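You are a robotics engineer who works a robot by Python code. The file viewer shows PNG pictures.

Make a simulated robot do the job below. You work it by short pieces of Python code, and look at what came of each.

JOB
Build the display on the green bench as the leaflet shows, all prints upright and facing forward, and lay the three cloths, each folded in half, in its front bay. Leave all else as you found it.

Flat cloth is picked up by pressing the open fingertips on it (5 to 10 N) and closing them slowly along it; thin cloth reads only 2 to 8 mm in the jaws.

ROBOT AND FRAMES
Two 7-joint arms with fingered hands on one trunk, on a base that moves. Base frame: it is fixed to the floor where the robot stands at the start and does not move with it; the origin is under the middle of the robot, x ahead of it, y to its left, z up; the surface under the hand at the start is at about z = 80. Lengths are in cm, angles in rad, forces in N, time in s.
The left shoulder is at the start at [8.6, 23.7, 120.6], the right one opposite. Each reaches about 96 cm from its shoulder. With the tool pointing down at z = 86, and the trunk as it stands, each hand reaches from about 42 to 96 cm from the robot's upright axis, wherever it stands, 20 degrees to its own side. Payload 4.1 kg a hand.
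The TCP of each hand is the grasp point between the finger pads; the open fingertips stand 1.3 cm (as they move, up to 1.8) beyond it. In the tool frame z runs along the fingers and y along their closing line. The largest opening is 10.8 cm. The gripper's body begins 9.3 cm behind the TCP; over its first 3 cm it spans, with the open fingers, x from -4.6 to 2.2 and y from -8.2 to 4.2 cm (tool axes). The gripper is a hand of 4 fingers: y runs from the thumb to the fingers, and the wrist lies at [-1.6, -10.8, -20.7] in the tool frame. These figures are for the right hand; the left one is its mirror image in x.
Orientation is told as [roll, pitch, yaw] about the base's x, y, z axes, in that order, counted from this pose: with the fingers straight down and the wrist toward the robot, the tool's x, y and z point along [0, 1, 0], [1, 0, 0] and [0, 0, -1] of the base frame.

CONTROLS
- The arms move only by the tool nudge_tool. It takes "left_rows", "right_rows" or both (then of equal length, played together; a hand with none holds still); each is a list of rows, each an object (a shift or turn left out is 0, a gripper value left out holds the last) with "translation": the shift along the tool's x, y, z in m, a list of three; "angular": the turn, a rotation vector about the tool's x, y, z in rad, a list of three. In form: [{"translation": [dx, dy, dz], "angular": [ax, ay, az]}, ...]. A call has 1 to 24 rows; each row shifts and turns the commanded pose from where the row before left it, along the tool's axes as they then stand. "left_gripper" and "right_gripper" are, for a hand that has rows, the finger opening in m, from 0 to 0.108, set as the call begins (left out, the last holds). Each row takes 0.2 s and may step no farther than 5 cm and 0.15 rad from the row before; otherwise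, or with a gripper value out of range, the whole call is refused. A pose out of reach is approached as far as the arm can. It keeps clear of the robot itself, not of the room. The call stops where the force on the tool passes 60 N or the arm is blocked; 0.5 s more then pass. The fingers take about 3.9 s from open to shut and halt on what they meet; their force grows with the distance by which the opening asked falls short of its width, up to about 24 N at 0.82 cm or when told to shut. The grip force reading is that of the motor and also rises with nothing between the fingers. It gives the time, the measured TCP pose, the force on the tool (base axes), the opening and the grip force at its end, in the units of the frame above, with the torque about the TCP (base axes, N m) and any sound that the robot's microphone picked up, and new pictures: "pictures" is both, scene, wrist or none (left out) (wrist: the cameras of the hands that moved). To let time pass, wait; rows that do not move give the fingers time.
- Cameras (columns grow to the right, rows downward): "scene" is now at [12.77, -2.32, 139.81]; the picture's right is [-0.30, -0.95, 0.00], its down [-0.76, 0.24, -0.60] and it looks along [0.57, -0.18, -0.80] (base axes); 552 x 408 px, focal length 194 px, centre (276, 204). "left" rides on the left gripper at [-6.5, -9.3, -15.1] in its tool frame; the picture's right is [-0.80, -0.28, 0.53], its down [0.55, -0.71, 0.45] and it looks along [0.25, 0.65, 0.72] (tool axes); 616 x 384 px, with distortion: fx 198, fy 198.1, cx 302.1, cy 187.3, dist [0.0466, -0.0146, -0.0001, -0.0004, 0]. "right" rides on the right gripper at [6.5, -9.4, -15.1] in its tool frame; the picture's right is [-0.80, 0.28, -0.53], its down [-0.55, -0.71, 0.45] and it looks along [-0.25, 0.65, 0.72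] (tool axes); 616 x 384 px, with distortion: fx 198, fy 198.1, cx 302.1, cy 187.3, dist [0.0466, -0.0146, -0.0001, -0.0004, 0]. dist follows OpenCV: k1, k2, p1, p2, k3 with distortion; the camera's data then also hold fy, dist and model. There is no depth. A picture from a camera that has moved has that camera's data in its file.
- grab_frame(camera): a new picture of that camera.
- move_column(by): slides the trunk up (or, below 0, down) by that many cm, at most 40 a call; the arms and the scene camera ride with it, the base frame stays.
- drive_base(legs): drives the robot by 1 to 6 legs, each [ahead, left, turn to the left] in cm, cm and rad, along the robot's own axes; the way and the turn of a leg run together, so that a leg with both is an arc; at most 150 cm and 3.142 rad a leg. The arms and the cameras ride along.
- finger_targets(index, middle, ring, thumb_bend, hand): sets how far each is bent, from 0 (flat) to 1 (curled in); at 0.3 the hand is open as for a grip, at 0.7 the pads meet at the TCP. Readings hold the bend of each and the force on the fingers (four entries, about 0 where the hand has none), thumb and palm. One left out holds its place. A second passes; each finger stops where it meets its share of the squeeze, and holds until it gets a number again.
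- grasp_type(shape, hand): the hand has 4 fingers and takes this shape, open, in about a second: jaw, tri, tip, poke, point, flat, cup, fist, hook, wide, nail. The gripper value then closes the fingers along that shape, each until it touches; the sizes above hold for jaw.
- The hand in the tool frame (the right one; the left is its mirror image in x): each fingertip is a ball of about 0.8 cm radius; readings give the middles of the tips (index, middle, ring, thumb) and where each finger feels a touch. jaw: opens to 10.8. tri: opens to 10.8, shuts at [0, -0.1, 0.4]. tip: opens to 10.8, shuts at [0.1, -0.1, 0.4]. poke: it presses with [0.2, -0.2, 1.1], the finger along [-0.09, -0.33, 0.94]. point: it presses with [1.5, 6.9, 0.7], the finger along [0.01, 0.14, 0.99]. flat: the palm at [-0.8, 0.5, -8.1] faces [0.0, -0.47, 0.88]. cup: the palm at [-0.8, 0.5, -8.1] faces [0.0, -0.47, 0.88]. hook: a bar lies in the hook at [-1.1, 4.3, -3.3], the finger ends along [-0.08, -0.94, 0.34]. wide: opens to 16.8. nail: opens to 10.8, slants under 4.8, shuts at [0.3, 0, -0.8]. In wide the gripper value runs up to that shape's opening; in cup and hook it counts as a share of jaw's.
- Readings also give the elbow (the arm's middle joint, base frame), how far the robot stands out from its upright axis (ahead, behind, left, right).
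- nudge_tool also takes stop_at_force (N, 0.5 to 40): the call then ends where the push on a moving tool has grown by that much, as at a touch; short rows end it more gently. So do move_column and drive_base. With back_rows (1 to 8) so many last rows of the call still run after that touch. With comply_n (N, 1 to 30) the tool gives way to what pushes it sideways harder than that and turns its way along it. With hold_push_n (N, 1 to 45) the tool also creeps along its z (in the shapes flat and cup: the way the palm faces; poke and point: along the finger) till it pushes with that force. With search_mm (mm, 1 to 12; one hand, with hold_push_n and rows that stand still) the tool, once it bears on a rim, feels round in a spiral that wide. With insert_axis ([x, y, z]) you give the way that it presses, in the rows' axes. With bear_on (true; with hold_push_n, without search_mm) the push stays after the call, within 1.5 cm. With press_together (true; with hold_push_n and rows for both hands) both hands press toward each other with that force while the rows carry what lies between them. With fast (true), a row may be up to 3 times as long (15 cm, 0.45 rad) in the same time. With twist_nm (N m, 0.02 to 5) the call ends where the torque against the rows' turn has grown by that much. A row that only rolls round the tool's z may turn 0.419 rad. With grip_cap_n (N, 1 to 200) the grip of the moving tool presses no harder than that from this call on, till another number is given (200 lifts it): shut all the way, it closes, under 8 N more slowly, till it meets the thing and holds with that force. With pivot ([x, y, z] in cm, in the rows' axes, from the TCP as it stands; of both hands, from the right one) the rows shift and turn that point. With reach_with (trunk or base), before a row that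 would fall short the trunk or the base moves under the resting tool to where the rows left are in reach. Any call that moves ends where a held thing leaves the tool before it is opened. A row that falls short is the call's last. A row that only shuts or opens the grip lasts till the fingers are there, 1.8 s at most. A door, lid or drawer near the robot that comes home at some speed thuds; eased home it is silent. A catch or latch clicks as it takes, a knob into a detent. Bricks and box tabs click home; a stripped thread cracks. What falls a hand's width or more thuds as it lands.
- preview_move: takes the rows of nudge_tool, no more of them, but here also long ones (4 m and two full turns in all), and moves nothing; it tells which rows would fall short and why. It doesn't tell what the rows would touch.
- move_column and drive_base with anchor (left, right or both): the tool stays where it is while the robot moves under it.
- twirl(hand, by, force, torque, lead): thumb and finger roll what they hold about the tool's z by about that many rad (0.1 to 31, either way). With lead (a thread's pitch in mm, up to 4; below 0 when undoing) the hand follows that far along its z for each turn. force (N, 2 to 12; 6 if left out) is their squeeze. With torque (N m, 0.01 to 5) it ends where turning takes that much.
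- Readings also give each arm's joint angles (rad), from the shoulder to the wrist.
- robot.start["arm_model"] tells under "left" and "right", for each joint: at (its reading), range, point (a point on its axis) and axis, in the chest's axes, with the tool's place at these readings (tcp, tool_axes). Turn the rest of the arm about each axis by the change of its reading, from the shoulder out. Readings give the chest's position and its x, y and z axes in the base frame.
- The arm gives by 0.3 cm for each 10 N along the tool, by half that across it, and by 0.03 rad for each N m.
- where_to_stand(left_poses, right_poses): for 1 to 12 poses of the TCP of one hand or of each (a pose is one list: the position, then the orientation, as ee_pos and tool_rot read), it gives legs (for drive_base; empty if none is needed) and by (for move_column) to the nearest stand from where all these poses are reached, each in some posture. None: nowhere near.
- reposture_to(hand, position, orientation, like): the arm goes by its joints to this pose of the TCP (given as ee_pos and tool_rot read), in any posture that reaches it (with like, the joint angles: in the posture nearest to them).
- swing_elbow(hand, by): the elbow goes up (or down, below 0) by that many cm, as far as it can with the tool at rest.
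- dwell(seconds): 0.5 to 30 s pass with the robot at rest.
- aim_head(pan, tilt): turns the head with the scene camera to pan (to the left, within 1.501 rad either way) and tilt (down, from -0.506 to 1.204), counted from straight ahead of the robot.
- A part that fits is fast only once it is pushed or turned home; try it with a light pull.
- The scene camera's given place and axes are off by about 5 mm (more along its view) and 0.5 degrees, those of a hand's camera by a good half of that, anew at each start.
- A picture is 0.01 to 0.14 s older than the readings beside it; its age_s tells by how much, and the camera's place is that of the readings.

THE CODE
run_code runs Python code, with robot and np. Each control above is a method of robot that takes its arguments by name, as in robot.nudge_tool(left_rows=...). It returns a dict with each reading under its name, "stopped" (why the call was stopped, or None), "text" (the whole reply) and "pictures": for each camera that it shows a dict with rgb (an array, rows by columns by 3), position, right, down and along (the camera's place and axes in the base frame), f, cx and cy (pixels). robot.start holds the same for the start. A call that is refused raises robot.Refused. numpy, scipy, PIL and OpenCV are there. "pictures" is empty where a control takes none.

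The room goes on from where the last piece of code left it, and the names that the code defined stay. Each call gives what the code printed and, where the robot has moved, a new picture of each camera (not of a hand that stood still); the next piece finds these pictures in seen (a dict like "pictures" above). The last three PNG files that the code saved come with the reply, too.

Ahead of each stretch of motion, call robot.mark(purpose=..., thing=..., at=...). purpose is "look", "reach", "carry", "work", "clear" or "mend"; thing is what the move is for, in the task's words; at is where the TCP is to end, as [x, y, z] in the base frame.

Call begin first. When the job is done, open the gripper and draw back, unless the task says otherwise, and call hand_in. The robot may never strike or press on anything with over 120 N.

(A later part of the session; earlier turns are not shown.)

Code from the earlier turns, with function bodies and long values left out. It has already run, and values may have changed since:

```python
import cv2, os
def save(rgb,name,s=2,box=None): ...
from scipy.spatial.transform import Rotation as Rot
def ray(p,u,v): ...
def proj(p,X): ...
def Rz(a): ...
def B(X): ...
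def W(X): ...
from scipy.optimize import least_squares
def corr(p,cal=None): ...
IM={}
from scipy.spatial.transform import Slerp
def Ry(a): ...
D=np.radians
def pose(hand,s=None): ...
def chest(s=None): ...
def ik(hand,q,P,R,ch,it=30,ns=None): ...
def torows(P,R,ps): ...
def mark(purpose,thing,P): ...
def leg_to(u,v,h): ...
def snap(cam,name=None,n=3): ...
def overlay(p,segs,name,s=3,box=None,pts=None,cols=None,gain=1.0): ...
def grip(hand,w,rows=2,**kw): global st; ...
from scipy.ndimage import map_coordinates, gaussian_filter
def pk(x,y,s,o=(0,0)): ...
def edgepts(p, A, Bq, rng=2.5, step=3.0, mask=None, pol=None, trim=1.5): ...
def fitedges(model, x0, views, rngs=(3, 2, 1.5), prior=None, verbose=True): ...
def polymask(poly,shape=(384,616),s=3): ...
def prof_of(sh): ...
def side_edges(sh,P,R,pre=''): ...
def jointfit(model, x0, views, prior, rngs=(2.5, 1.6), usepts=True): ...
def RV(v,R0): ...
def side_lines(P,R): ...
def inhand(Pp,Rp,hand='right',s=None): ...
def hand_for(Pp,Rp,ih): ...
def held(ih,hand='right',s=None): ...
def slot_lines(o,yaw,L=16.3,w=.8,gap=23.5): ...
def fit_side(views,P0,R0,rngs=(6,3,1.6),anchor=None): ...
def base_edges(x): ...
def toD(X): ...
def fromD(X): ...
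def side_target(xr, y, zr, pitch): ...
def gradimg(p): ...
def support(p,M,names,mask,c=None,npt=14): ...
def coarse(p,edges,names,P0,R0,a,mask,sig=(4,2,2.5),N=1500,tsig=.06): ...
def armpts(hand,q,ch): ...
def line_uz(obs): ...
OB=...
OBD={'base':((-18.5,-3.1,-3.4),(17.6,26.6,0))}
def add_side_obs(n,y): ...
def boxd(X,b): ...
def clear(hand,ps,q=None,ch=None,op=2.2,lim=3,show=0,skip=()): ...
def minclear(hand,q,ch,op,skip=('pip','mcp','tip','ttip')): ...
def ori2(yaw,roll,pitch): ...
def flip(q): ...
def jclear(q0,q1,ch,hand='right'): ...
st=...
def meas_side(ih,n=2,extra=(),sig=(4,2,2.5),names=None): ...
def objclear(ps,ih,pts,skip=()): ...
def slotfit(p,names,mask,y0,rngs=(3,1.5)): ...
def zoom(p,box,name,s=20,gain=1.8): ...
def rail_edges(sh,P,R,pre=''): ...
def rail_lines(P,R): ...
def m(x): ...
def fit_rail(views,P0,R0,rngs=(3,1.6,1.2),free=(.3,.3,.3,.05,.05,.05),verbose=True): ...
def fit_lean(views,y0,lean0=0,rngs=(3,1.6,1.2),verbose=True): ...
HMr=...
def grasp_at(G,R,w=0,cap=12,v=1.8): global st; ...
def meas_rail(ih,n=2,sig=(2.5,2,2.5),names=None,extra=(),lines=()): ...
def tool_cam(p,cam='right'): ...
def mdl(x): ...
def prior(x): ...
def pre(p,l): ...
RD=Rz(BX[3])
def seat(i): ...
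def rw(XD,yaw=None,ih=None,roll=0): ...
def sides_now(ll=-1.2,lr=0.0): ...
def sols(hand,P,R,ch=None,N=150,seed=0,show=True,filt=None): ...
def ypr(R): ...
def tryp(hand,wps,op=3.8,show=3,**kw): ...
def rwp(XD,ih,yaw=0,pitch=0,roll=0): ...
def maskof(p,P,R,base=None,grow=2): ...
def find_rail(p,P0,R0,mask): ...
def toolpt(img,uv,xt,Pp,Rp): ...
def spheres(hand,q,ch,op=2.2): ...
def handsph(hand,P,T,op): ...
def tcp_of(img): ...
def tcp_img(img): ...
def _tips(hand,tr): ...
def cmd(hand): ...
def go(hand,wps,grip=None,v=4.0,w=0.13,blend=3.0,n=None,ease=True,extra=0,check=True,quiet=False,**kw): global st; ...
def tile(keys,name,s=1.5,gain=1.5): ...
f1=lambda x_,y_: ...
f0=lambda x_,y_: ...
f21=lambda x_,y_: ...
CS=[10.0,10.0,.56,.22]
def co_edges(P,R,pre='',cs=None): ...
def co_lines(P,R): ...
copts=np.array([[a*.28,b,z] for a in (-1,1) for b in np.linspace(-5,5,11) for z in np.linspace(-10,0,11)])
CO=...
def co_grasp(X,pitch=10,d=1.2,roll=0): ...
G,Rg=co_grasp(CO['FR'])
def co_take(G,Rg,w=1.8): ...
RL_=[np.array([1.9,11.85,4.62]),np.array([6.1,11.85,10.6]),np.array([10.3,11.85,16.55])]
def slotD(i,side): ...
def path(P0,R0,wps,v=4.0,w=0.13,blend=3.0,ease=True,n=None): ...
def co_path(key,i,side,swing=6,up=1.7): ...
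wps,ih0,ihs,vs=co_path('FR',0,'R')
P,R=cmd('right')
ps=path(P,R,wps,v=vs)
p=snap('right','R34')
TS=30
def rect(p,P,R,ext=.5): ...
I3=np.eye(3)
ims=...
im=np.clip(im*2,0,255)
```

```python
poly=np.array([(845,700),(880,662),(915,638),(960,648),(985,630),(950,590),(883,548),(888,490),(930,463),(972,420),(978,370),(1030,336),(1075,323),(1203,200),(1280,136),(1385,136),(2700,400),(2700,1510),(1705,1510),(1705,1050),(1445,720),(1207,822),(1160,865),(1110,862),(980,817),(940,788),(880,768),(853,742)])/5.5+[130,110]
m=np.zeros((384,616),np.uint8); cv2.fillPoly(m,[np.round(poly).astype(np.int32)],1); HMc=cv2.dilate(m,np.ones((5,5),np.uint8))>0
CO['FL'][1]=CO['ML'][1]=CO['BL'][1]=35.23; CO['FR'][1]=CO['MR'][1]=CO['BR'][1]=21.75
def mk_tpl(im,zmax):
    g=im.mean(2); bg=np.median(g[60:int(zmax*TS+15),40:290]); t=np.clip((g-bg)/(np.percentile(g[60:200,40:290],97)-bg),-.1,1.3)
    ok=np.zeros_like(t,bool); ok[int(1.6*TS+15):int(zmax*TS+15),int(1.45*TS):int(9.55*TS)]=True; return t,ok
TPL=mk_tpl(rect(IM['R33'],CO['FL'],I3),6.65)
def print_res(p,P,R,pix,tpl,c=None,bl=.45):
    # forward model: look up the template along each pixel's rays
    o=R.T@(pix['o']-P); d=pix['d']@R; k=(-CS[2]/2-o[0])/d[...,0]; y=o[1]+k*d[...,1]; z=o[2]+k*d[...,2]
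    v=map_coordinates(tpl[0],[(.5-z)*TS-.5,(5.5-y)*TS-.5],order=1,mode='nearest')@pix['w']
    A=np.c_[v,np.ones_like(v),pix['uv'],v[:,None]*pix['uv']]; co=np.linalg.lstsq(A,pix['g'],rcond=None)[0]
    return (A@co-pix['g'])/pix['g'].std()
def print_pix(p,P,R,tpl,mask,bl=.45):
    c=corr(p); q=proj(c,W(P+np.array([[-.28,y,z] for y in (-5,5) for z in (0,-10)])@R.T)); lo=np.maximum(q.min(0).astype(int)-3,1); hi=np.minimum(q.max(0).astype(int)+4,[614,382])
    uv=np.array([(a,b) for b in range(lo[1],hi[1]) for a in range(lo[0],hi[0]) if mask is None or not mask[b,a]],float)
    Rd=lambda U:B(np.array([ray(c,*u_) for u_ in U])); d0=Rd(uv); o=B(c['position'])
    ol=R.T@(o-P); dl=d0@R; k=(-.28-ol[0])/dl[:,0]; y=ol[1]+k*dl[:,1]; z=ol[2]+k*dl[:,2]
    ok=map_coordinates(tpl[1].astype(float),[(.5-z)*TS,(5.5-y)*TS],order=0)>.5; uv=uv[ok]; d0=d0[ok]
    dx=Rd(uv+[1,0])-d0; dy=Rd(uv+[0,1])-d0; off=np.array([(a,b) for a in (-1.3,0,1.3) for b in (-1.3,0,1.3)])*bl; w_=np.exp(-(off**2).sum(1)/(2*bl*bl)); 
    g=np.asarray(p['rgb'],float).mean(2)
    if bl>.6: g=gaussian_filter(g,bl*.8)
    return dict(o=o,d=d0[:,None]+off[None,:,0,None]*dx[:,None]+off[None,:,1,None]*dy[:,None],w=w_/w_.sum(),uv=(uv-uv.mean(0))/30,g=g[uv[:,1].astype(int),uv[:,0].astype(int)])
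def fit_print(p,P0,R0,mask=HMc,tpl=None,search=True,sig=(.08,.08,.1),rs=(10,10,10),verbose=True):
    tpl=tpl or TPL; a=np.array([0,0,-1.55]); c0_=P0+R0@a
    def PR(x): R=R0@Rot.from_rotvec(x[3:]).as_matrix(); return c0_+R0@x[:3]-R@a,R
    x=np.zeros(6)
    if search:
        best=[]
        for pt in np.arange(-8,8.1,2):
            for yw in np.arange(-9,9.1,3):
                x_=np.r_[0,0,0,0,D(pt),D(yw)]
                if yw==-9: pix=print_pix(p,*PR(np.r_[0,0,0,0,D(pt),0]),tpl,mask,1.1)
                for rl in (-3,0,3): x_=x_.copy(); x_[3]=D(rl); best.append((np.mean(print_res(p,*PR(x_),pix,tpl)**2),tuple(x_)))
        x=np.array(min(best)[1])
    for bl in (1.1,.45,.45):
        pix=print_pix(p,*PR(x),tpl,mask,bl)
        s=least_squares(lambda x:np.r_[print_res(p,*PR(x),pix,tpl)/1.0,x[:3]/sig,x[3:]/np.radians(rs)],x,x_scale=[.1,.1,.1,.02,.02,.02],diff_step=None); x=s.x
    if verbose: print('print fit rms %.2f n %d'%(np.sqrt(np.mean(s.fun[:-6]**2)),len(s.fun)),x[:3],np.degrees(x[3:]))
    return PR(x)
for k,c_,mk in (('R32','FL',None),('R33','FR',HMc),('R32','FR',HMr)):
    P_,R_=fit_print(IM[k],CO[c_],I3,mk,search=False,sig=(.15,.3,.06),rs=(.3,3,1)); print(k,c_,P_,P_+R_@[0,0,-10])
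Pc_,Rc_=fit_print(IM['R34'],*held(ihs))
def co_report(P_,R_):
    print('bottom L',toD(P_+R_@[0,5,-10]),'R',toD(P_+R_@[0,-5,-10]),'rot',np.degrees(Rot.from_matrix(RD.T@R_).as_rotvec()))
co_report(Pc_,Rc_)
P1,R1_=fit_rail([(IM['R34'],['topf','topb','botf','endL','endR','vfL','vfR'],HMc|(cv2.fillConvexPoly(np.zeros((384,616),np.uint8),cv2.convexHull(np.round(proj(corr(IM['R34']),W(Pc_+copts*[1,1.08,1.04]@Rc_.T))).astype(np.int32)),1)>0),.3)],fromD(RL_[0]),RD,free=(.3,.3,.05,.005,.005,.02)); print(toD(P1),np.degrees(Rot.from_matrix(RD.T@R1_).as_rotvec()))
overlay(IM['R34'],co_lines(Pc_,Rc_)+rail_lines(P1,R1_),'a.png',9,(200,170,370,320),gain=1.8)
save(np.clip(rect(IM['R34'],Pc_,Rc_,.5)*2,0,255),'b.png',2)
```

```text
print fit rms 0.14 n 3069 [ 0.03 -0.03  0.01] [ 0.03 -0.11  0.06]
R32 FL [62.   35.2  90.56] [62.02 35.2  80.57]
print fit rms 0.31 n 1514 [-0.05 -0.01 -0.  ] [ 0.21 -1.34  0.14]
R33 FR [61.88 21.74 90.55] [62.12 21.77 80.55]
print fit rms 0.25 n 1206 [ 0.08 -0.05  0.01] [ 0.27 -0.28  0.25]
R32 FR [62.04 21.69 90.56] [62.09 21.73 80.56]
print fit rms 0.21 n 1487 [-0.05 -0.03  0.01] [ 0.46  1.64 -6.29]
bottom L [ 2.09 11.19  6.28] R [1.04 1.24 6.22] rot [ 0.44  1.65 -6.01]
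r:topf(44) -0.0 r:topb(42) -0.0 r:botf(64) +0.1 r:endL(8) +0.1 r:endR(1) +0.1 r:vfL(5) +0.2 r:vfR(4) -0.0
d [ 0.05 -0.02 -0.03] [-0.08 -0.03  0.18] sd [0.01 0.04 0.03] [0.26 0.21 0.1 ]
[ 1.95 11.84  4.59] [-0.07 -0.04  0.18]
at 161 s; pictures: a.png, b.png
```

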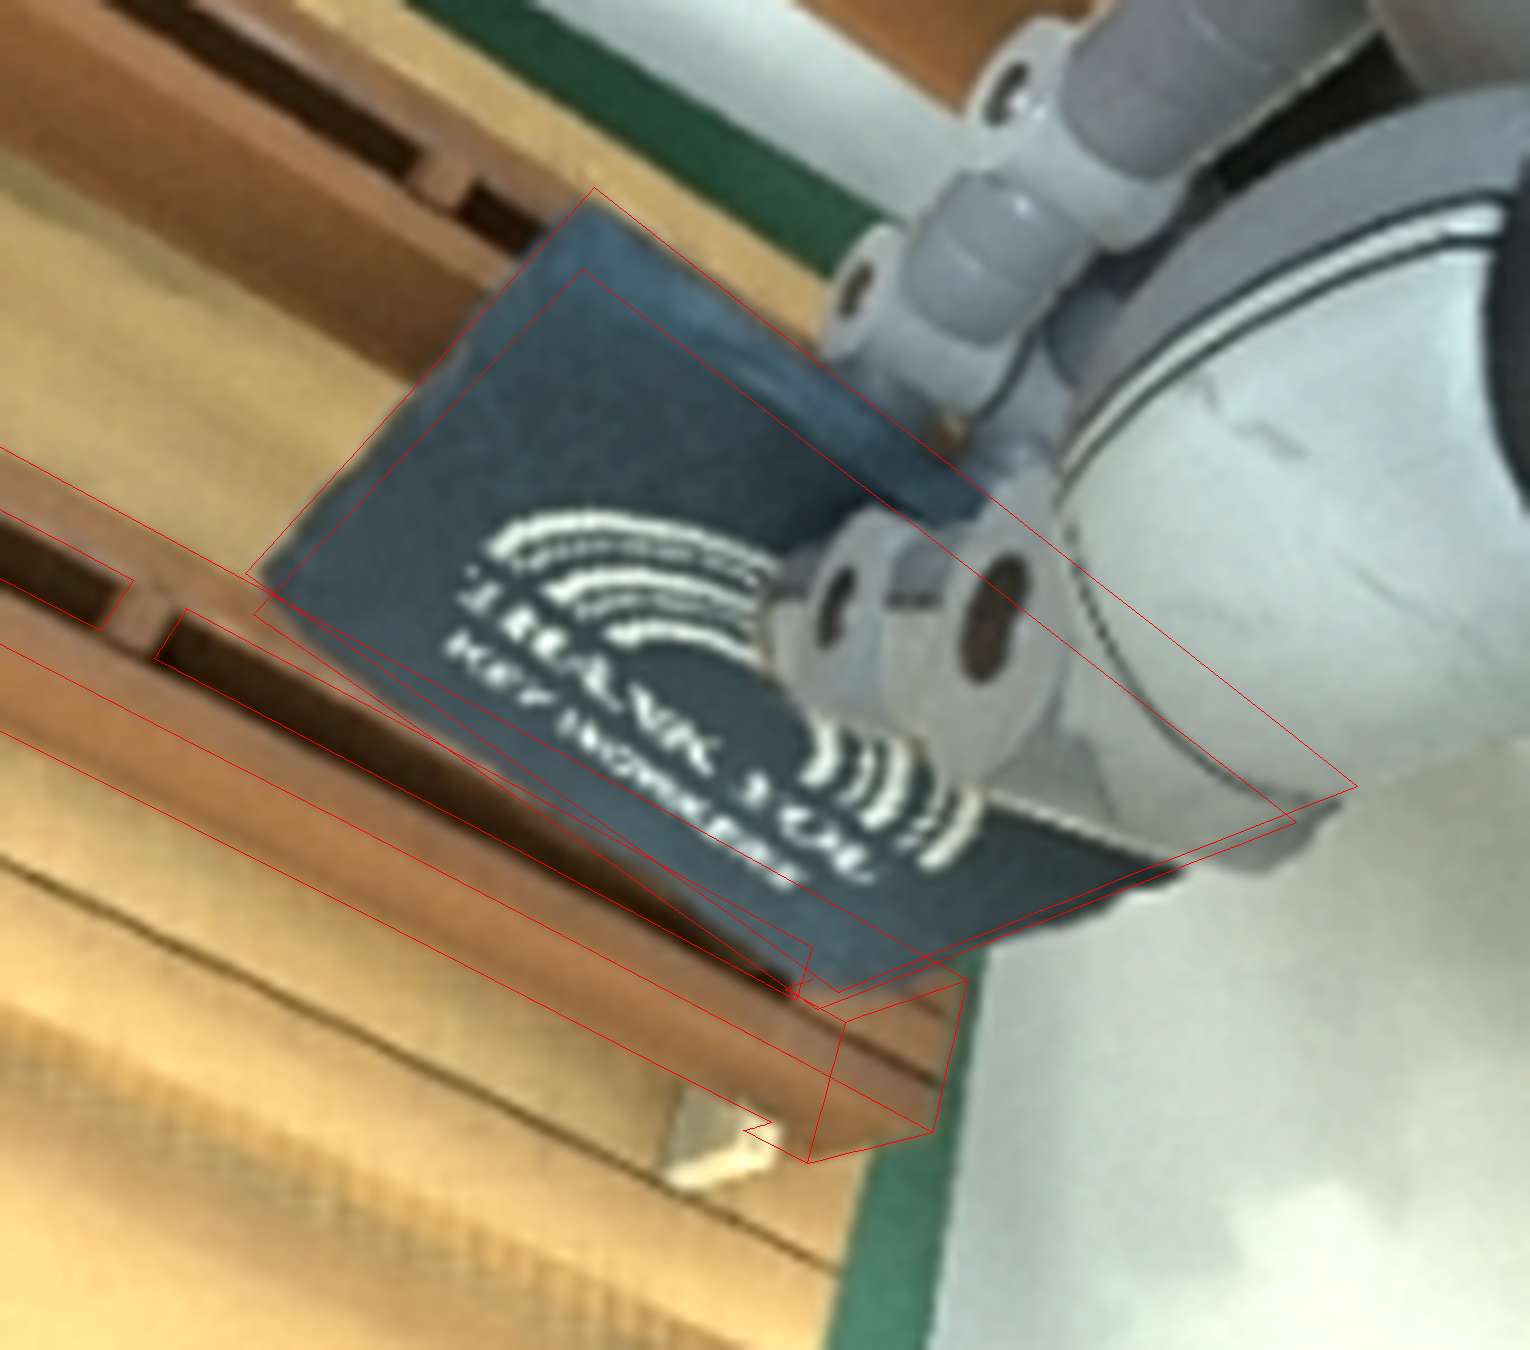

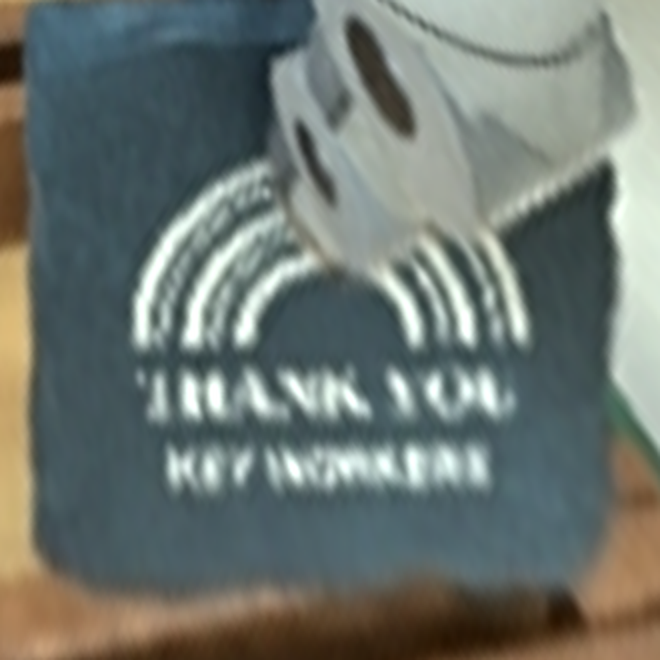

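```python
RAILP={0:(P1,R1_)}
def co_target(i,side,h,ih,dx=0,dy=0):
    Pr_,Rr_=RAILP[i]; Rr_=Rz(np.arctan2(Rr_[1,0],Rr_[0,0]))
    return hand_for(Pr_+Rr_@[dx,5.6*(1 if side=='L' else -1)+dy,10+h],Rr_,ih)
def co_mask(p,P_,R_,base=None):
    m=cv2.fillConvexPoly(np.zeros((384,616),np.uint8),cv2.convexHull(np.round(proj(corr(p),W(P_+(copts*[1,1.1,1.08]+[0,0,.3])@R_.T))).astype(np.int32)),1)>0
    return m if base is None else m|base
PLACED=[]
def co_meas(i,side,ih,search=False,name='a.png',refit=True):
    p=snap('right',None,2); P_,R_=fit_print(p,*held(ih),search=search)
    mk=co_mask(p,P_,R_,HMc)
    for a in PLACED: mk=co_mask(p,*a,mk)
    Pr_,Rr_=RAILP.get(i,(fromD(RL_[i]),RD@Rz(D(.2))))
    if refit:
        z0=Pr_[2]; Pr_,Rr_=fit_rail([(p,['topf','topb','botf','endL','endR','vfL','vfR'],mk,.3)],Pr_,Rr_,rngs=(2,1.3),free=(.1,.1,.03,.002,.002,.005),verbose=False); RAILP[i]=(Pr_,Rr_)
    loc=lambda X:Rr_.T@(X-Pr_)-[0,5.6*(1 if side=='L' else -1),0]
    print('rail',toD(Pr_),'yaw %.2f'%np.degrees(Rot.from_matrix(RD.T@Rr_).as_rotvec()[2]),'| bottom in slot frame L',loc(P_+R_@[0,5,-10]),'R',loc(P_+R_@[0,-5,-10]),'rot',np.degrees(Rot.from_matrix(Rr_.T@R_).as_rotvec()))
    if name: overlay(p,co_lines(P_,R_)+rail_lines(Pr_,Rr_),name,5,(150,140,400,360),gain=1.7)
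    return inhand(P_,R_),p,loc(P_+R_@[0,0,-10])
ihc=inhand(Pc_,Rc_)
go('right',[co_target(0,'R',.6,ihc)],v=.6,w=.04)
ihc,p,e=co_meas(0,'R',ihc)
```

```text
t 162.9 stopped: None | base [10.88, 22.6, -0.35]
right P [ 53.66 -44.3   97.3 ] z_t [ 0.09 -0.01 -1.  ] y_t [0.99 0.04 0.09] F [ 0.1 -0.5 -1.4] M [0.35 0.1  0.12] w 0.0 gf 11.7
   q [0.955, 1.939, -1.426, 1.74, 1.995, -0.353, -0.187] elb [ 12. -35. 132.] ff [5.7, 4.4, 0.3, 0.0, 10.4, 0.0]
  > right_touch: [[0.9, 0.29, 0.42], [-1.02, 0.12, 0.41], [-2.55, -0.13, -0.07], [0.05, -0.34, 0.45]]
  > right joints allow a turn about the tool's z of: [0.0, 0.0]
print fit rms 0.23 n 1475 [ 0.01 -0.01  0.01] [ 0.07 -0.11  0.37]
rail [ 1.92 11.81  4.58] yaw 0.16 | bottom in slot frame L [-0.01  5.02  0.56] R [ 0.07 -4.98  0.55] rot [0.09 0.15 0.45]
at 163 s; pictures: scene, right, a.png
```

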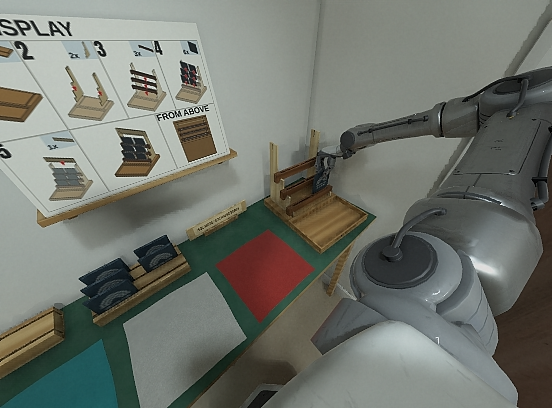

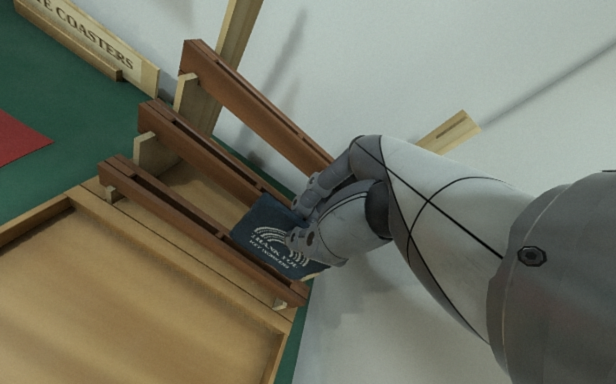

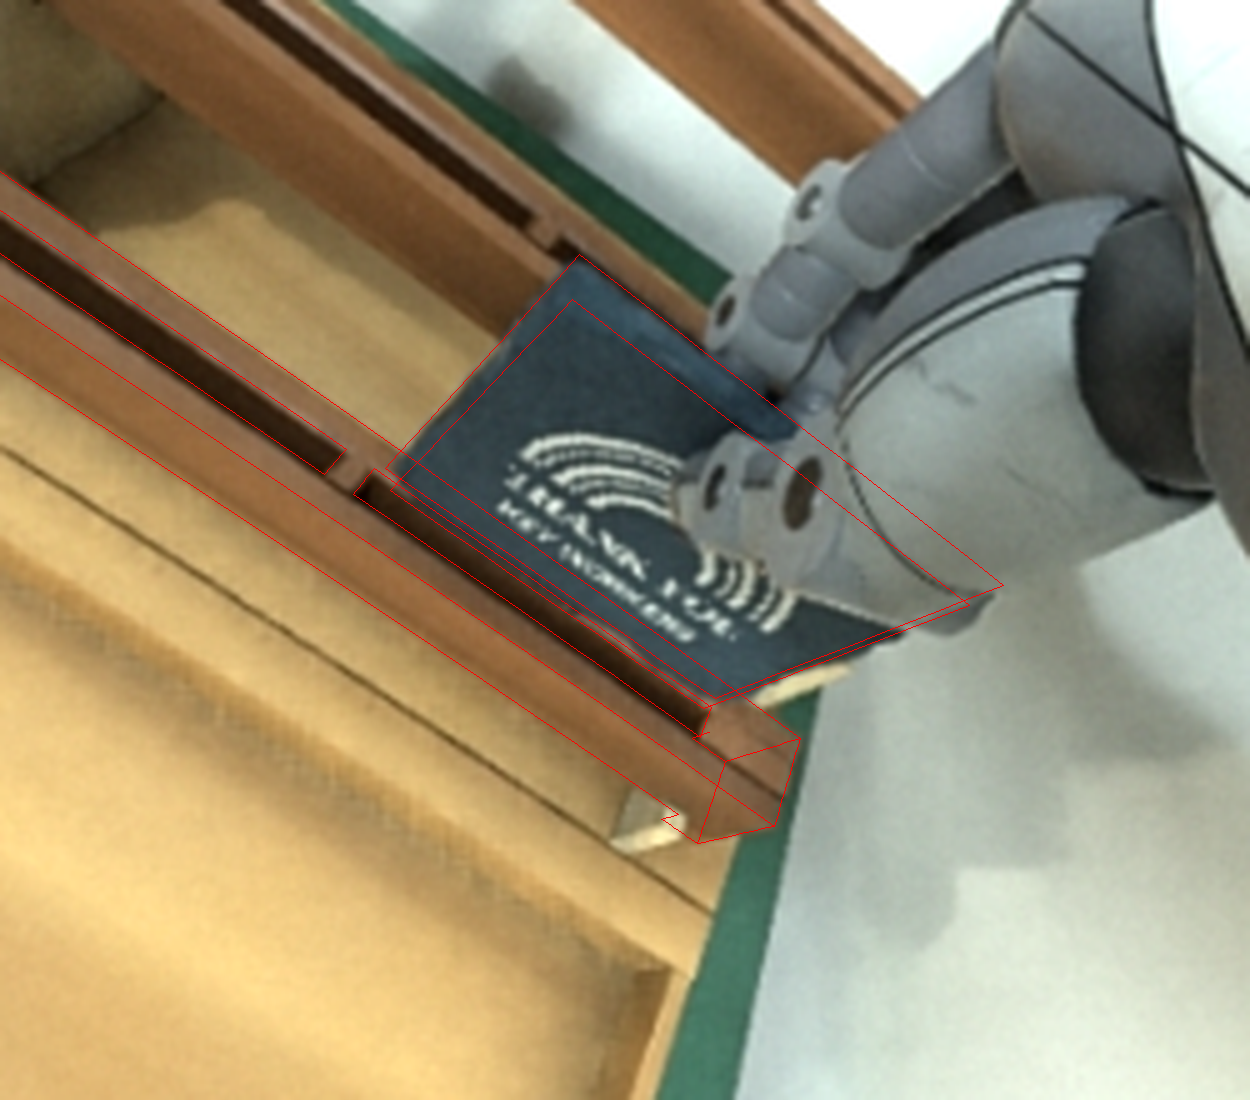

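```python
def rel(T_):
    # commanded pose that brings the measured pose to T_, keeping the present tracking offset
    P,R=pose('right'); Pc,Rc=cmd('right'); return [(Pc+(a-P),b@R.T@Rc) for a,b in T_]
def co_insert(i,side,ih,deep=2.75,dx=-.02):
    wps=rel([co_target(i,side,.3,ih,dx),co_target(i,side,-deep,ih,dx)])
    go('right',wps,v=[.3,.45],blend=.15,stop_at_force=5)
co_insert(0,'R',ihc)
ihd,p,e=co_meas(0,'R',ihc,refit=False)
```

```text
t 165.8 stopped: stopped in row 10 (right hand): the force on the tool changed by as much as was asked; the commanded pose now lies on the row's line, as far along as the tool got | base [10.88, 22.6, -0.35]
right P [ 53.6  -44.27  94.33] z_t [ 0.09 -0.01 -1.  ] y_t [0.99 0.03 0.09] F [-0.6 -0.7  0.9] M [ 0.21 -0.11  0.  ] w 0.07 gf 11.9
   q [0.911, 1.904, -1.449, 1.737, 1.953, -0.279, -0.154] elb [ 13. -36. 131.] ff [5.8, 4.0, 0.6, 0.0, 10.5, 0.0]
  > right_touch: [[0.9, 0.25, 0.4], [-0.94, 0.01, 0.33], [-2.66, -0.1, -0.12], [0.01, -0.44, 0.43]]
  > right joints allow a turn about the tool's z of: [0.0, 0.0]
  > stopped in row 10 (right hand): the force on the tool changed by as much as was asked; the commanded pose now lies on the row's line, as far along as the tool got
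print fit rms 0.19 n 1537 [-0.04 -0.01  0.03] [0.71 0.78 0.28]
rail [ 1.92 11.81  4.58] yaw 0.16 | bottom in slot frame L [-0.22  5.15 -2.32] R [-0.18 -4.85 -2.46] rot [0.78 1.05 0.22]
at 166 s; pictures: scene, right, a.png
```

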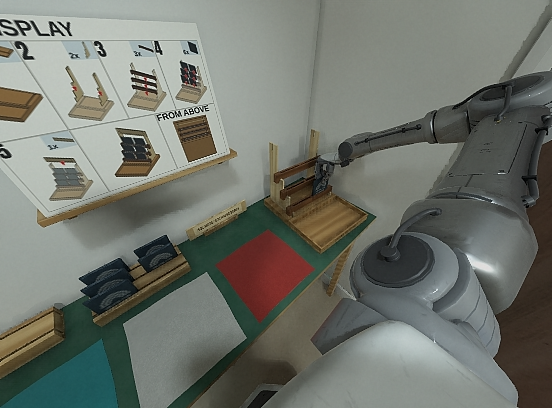

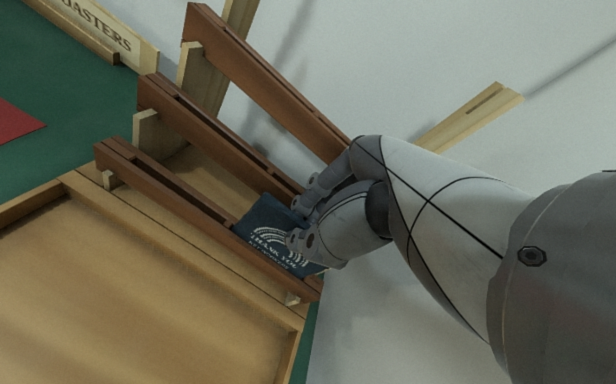

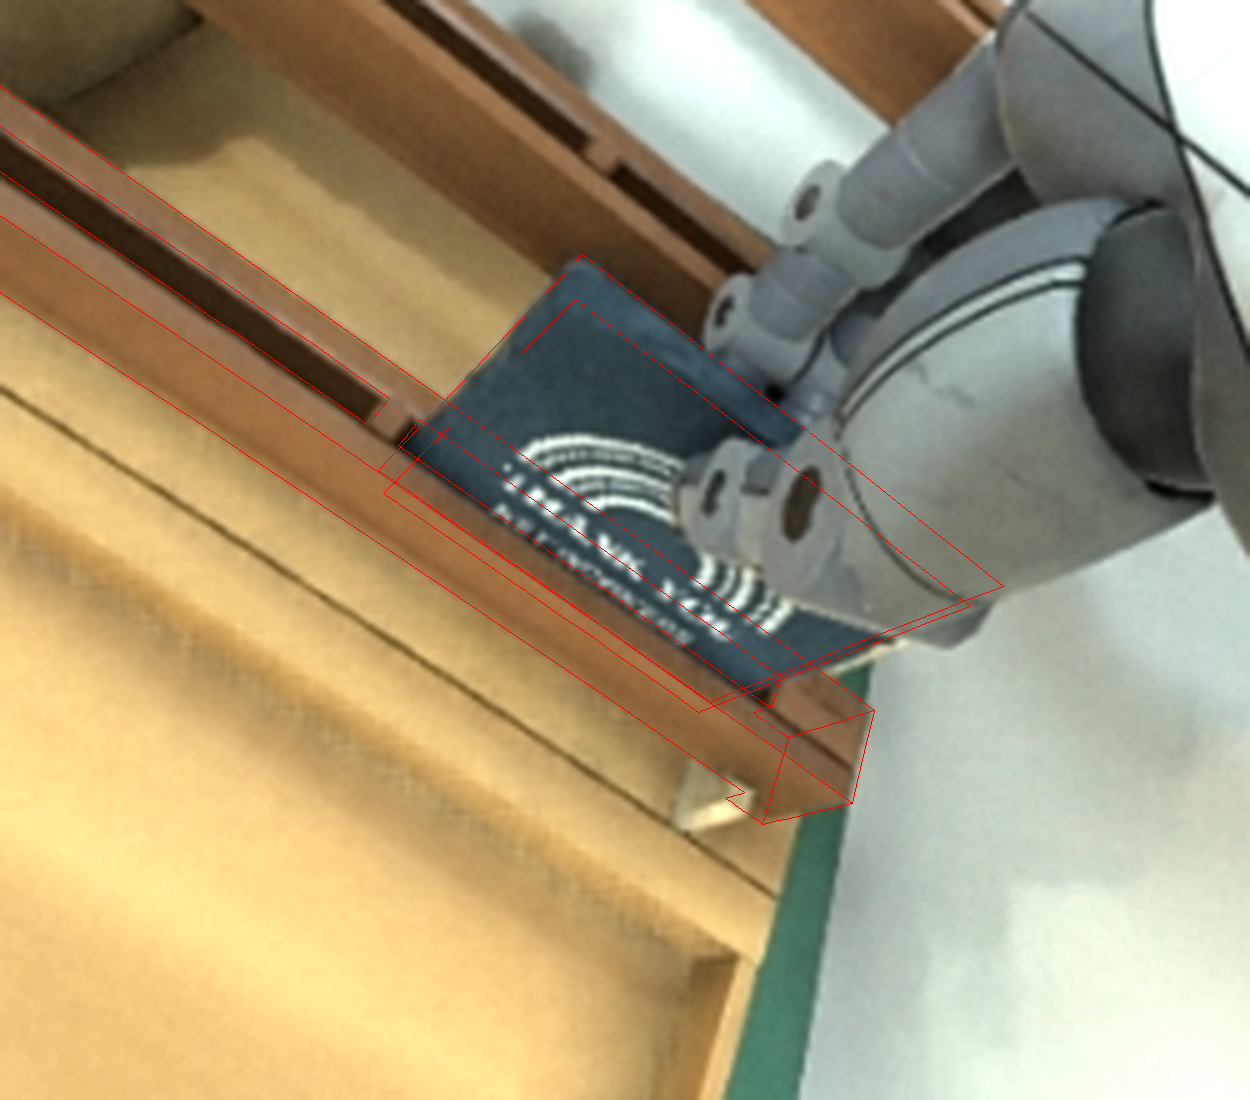

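```python
def co_placed(i,side,ih):
    PLACED.append(held(ih)); S_=slotD(i,side); OBD['c%d%s'%(i,side)]=((S_[0]-.5,S_[1]-5.1,S_[2]-2.4),(S_[0]+.5,S_[1]+5.1,S_[2]+7.7))
def gate(hand,ps,op,lim=.4,ign=()):
    # smallest clearance on the path, apart from named boxes
    q=np.array(st[hand+'_joint angles']); ch=chest(); best=(9,)
    for i,(P,R) in enumerate(ps):
        q,e1,e2=ik(hand,q,P,R,ch)
        for nm,X,r_ in spheres(hand,q,ch,op):
            XD=toD(X)
            for k,b,Y in [(k,b,X) for k,b in OB.items()]+[(k,b,XD) for k,b in OBD.items()]:
                if k in ign and i<3: continue
                d=boxd(Y,b)-r_
                if d<best[0]: best=(round(float(d),2),nm,k,i)
    print('least clearance',best,'rows',len(ps)); assert best[0]>lim
def co_next(key,i,side,pitch=10):
    G,Rg=co_grasp(CO[key],pitch); P,R=cmd('right'); XD=toD(P)
    wps=[(P+[0,0,3.6],R),(fromD([min(XD[0]-2,3.2),25,XD[2]+5.5]),ori2(-2,0,5)),(np.array([58.3,0,max(98,P[2]+1)]),ori2(0,0,8)),(G+[-.6,-.8,3.8],Rg)]
    vs=[2.5,4.6,4.9,4.9]; gate('right',path(P,R,wps,v=vs),1.8,.8,ign=('c%d%s'%(i,side),'rail2','rail3'))
    mark('clear','coaster',P); grip('right',1.8,rows=1)
    mark('reach','coaster',G); go('right',wps,v=vs)
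    p=snap('right',None,2)
    overlay(p,sum([co_lines(CO[k],I3) for k in CO if 'c'+k in OB],[]),'a.png',4,(90,100,440,350),gain=1.8)
    return G,Rg,p
co_placed(0,'R',ihd)
G,Rg,p=co_next('FL',0,'R')
print(fit_print(p,CO['FL'],I3,HMr|HMc,search=False,sig=(.3,.3,.06),rs=(.3,3,1))[0])
```

```text
least clearance (1.86, 'tip', 'cFL', 20) rows 21
t 167.1 stopped: None | base [10.88, 22.6, -0.35]
right P [ 53.61 -44.24  94.28] z_t [ 0.09 -0.01 -1.  ] y_t [0.99 0.03 0.09] F [-0.4  0.5  0. ] M [ 0.22 -0.04 -0.03] w 1.81 gf 0.1
   q [0.911, 1.904, -1.449, 1.737, 1.951, -0.279, -0.152] elb [ 13. -36. 131.] ff [0.1, 0.0, 0.0, 0.0, 0.0, 0.1]
  > left_mean force: [0.65, 1.3, -0.19]
  > right_mean force: [-0.47, 0.2, 0.47]
  > right joints allow a turn about the tool's z of: [0.0, 0.0]
   tips [[0.92, 1.73, 0.44], [-1.0, 1.7, 0.43], [-2.68, 1.7, 0.02], [0.0, -1.77, 0.31]]
t 172.1 stopped: None | base [10.88, 22.6, -0.35]
right P [61.4  34.58 93.15] z_t [ 0.17 -0.   -0.98] y_t [ 0.98 -0.    0.17] F [-1.5  2.   0.7] M [-0.01  0.1  -0.23] w 1.81 gf 0.0
   q [1.314, 0.38, -1.478, 1.957, 0.49, -1.681, 1.859] elb [ 49.  -1. 112.] ff [0.0, 0.0, 0.0, 0.0, 0.0, 0.0]
  > right joints allow a turn about the tool's z of: [1.222, -1.571]
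print fit rms 0.26 n 1287 [ 0.03  0.06 -0.  ] [ 0.4  -0.13  0.3 ]
[62.   35.28 90.55]
at 172 s; pictures: scene, right, a.png
```

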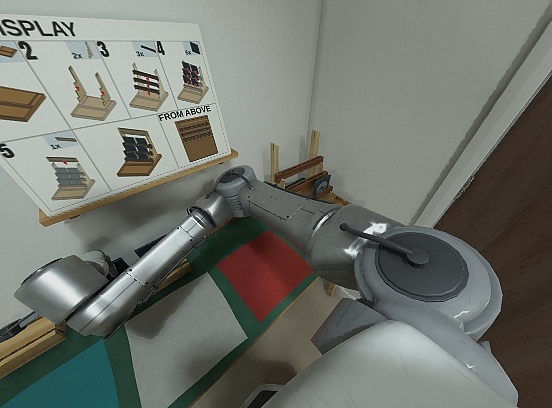

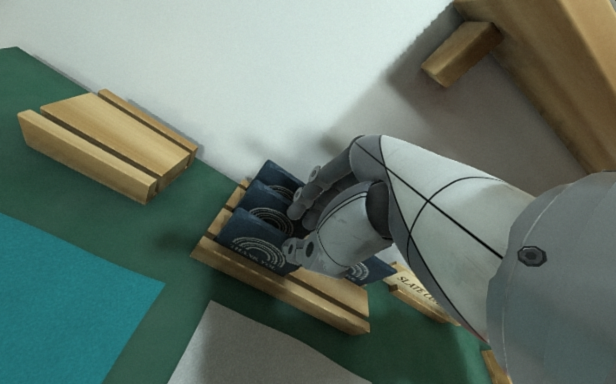

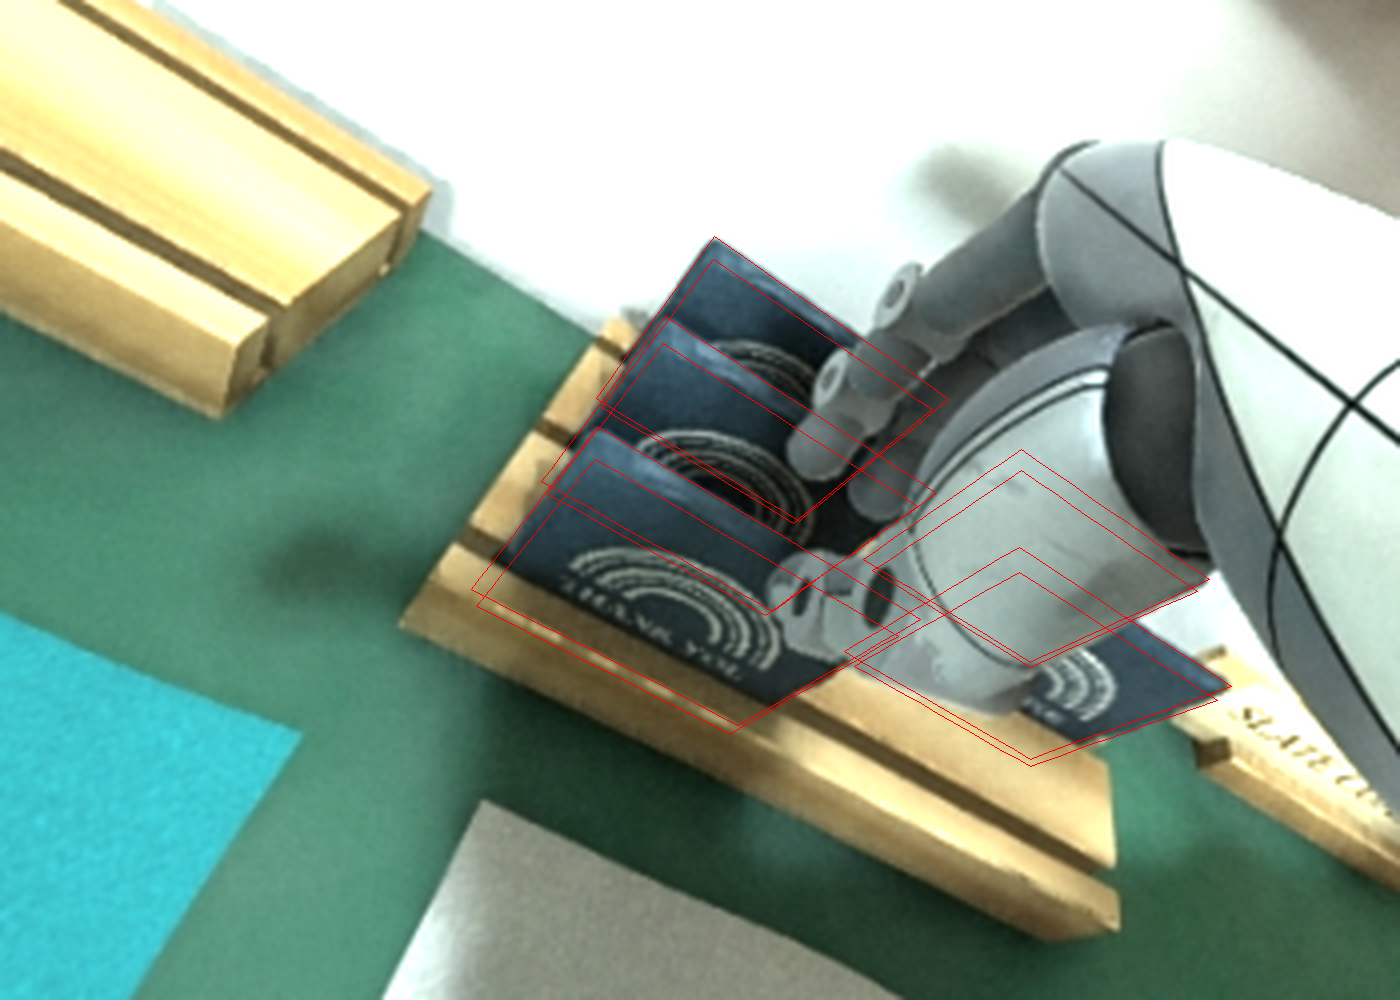

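```python
IHC=ihc
def co_carry(key,i,side,up=1.0):
    X=CO[key]; ih0=inhand(X,I3); P,R=cmd('right'); OB.pop('c'+key,None)
    S_=slotD(i,side); top=S_[2]+10+up
    if i not in RAILP: RAILP[i]=(fromD(RL_[i]),RD@Rz(D(.2)))
    fin=co_target(i,side,up,IHC)
    cross=hand_for(fromD([min(S_[0]-2.8,3.3),26,top+1.5]),RD,IHC)
    Rmid=Slerp([0,1],Rot.from_matrix([R,fin[1]]))([.5]).as_matrix()[0]
    wps=[(P+[0,0,4.4],R),(np.array([max(min(P[0]-3.5,61.5),59),P[1]-4,P[2]+6.5]),R),(np.array([58.3,0,(P[2]+6.5+cross[0][2])/2+.5]),Rmid),cross,fin]
    vs=[1.8,3.5,4.8,4.8,3.8]; ps=path(P,R,wps,v=vs)
    objclear(ps[3:],IHC,copts,skip=('table',)); gate('right',ps,.2,.8)
    mark('carry','coaster',fin[0]); go('right',wps,v=vs)
    return co_meas(i,side,IHC,search=True)
co_take(G,Rg)
ihc,p,e=co_carry('FL',0,'L')
```

```text
t 174.3 stopped: None | base [10.88, 22.6, -0.35]
right P [62.04 35.43 89.34] z_t [ 0.17 -0.   -0.98] y_t [ 0.98 -0.    0.17] F [-1.3 -0.   0.9] M [ 0.18 -0.04  0.03] w 1.81 gf 0.0
   q [1.267, 0.34, -1.522, 1.871, 0.429, -1.625, 1.861] elb [ 48.  -0. 110.] ff [0.1, 0.0, 0.0, 0.0, 0.1, 0.1]
  > right joints allow a turn about the tool's z of: [1.222, -1.571]
t 176.0 stopped: None | base [10.88, 22.6, -0.35]
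right P [62.05 35.41 89.38] z_t [ 0.17  0.   -0.98] y_t [0.98 0.   0.17] F [-1.2 -0.3  1.2] M [0.29 0.06 0.19] w 0.0 gf 11.7
   q [1.267, 0.342, -1.52, 1.873, 0.429, -1.625, 1.859] elb [ 48.  -0. 110.] ff [5.4, 3.1, 2.7, 0.0, 11.3, 0.1]
  > left_mean force: [0.33, 0.28, 0.55]
  > right_mean force: [-1.24, 0.26, 1.16]
  > right_touch: [[0.8, 0.08, 0.38], [-1.04, 0.2, 0.3], [-2.71, 0.17, 0.04], [0.11, -0.42, 0.39]]
  > right joints allow a turn about the tool's z of: [1.222, -1.571]
   tips [[0.77, 0.68, 0.33], [-1.0, 0.66, 0.37], [-2.71, 0.75, 0.15], [0.06, -1.0, 0.24]]
obj [('rail1', (0.9, 17)), ('c0R', (1.1, 17)), ('sLb', (1.2, 16)), ('crack', (2.0, 0)), ('rail2', (2.7, 17)), ('sLa', (2.9, 17)), ('cML', (3.6, 0))]
least clearance (0.99, 'dip', 'cML', 0) rows 21
t 181.5 stopped: None | base [10.88, 22.6, -0.35]
right P [ 54.39 -33.24  97.73] z_t [ 0.09 -0.01 -1.  ] y_t [0.99 0.03 0.09] F [-1.3  0.6 -0.2] M [ 0.25 -0.07 -0.19] w 0.07 gf 12.4
   q [0.799, 1.97, -1.342, 2.065, 1.035, -0.29, 0.815] elb [ 11. -35. 133.] ff [6.6, 2.7, 1.4, 0.1, 10.7, 0.0]
  > right_touch: [[1.01, 0.22, 0.45], [-0.88, 0.11, 0.32], [-2.75, 0.09, -0.15], [0.1, -0.33, 0.46]]
  > right joints allow a turn about the tool's z of: [2.443, 0.0]
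print fit rms 0.24 n 1469 [ 0.02  0.13 -0.  ] [-0.51  1.13  3.21]
rail [ 1.95 11.84  4.56] yaw 0.20 | bottom in slot frame L [-0.52  4.93  0.98] R [ 0.05 -5.05  1.05] rot [-0.43  1.27  3.22]
at 181 s; pictures: scene, right, a.png
```

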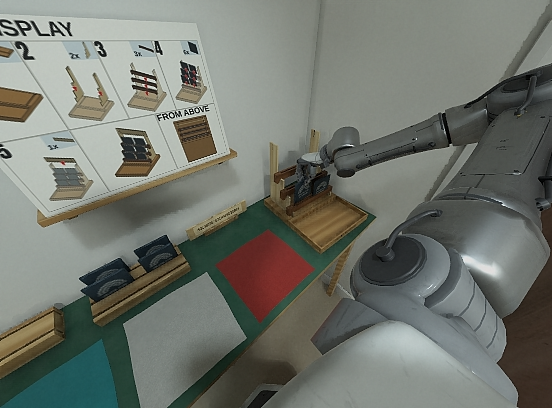

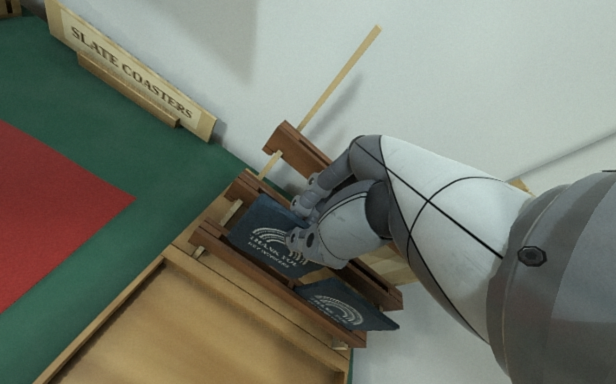

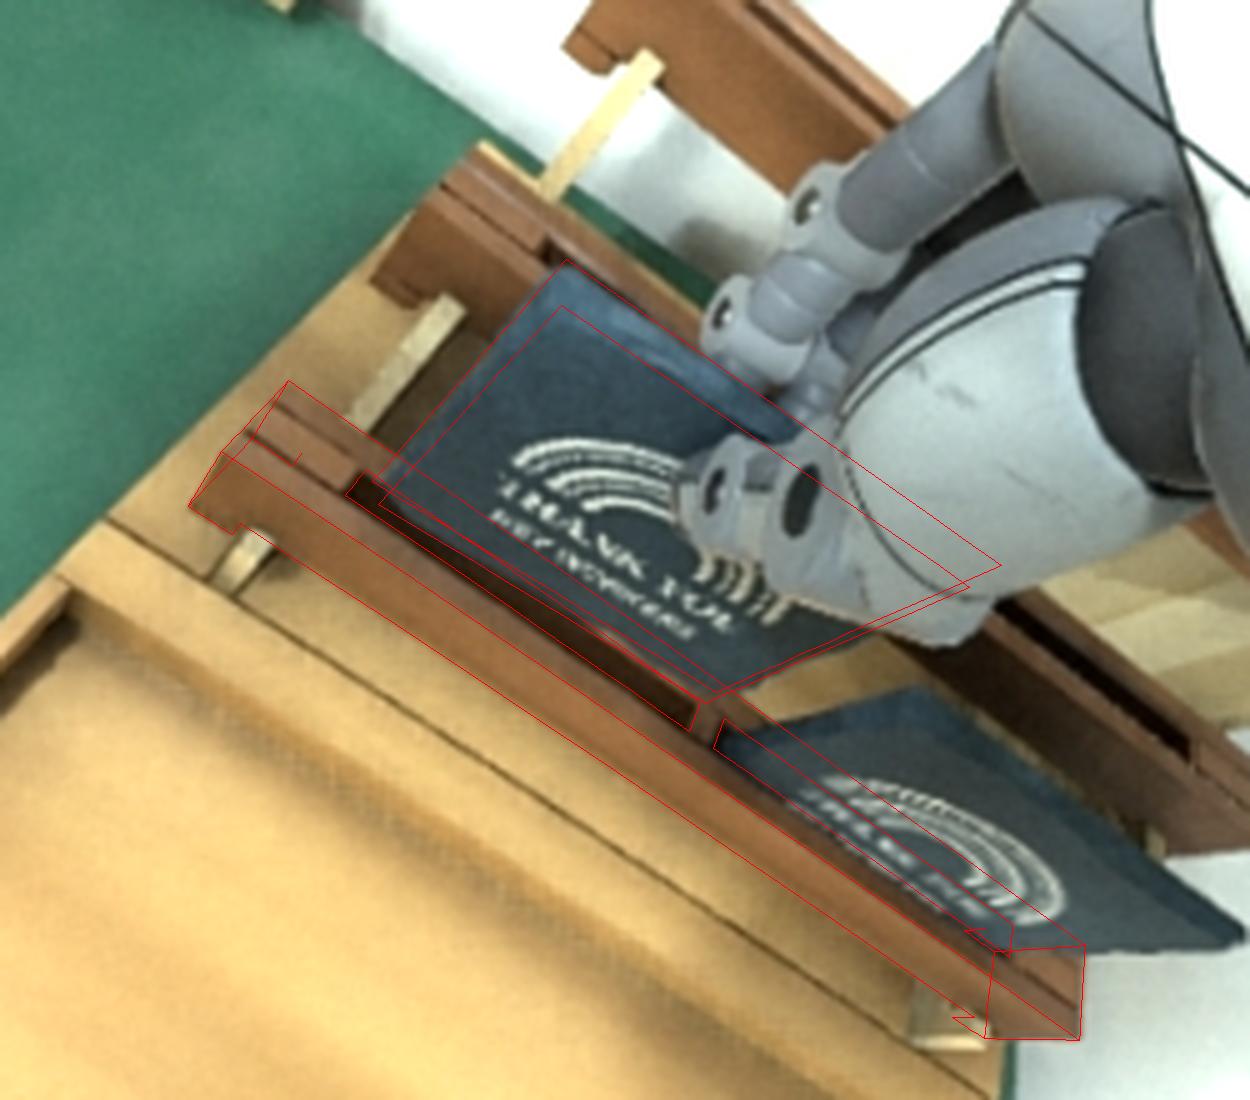

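```python
def co_insert(i,side,ih,deep=2.8,dx=0):
    wps=rel([co_target(i,side,.5,ih,dx),co_target(i,side,-deep,ih,dx)])
    P,R=cmd('right'); d0=max(np.linalg.norm(wps[0][0]-P),1e-2)
    go('right',wps,v=[d0/2.5,.45],blend=.15,stop_at_force=5)
    return co_meas(i,side,ih,refit=False)
ihd,p,e=co_insert(0,'L',ihc)
```

```text
t 183.3 stopped: stopped in row 7 (right hand): the force on the tool changed by as much as was asked; the commanded pose now lies on the row's line, as far along as the tool got | base [10.88, 22.6, -0.35]
right P [ 54.5  -33.24  96.74] z_t [ 0.12 -0.01 -0.99] y_t [ 0.99 -0.02  0.12] F [-0.6  0.7 -0.4] M [ 0.08 -0.08 -0.1 ] w 0.07 gf 11.9
   q [0.782, 1.962, -1.398, 2.049, 0.719, -0.248, 1.143] elb [ 11. -35. 132.] ff [6.4, 2.2, 1.2, 0.0, 9.9, 0.0]
  > right_touch: [[0.81, 0.19, 0.39], [-0.92, 0.1, 0.32], [-2.71, 0.05, -0.13], [0.06, -0.33, 0.49]]
  > right joints allow a turn about the tool's z of: [2.269, 0.0]
  > stopped in row 7 (right hand): the force on the tool changed by as much as was asked; the commanded pose now lies on the row's line, as far along as the tool got
print fit rms 0.26 n 1407 [ 0.   -0.01  0.03] [ 0.84 -0.98  0.22]
rail [ 1.95 11.84  4.56] yaw 0.20 | bottom in slot frame L [0.21 5.16 0.15] R [ 0.25 -4.84 -0.04] rot [ 1.04 -1.1   0.23]
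at 183 s; pictures: scene, right, a.png
```

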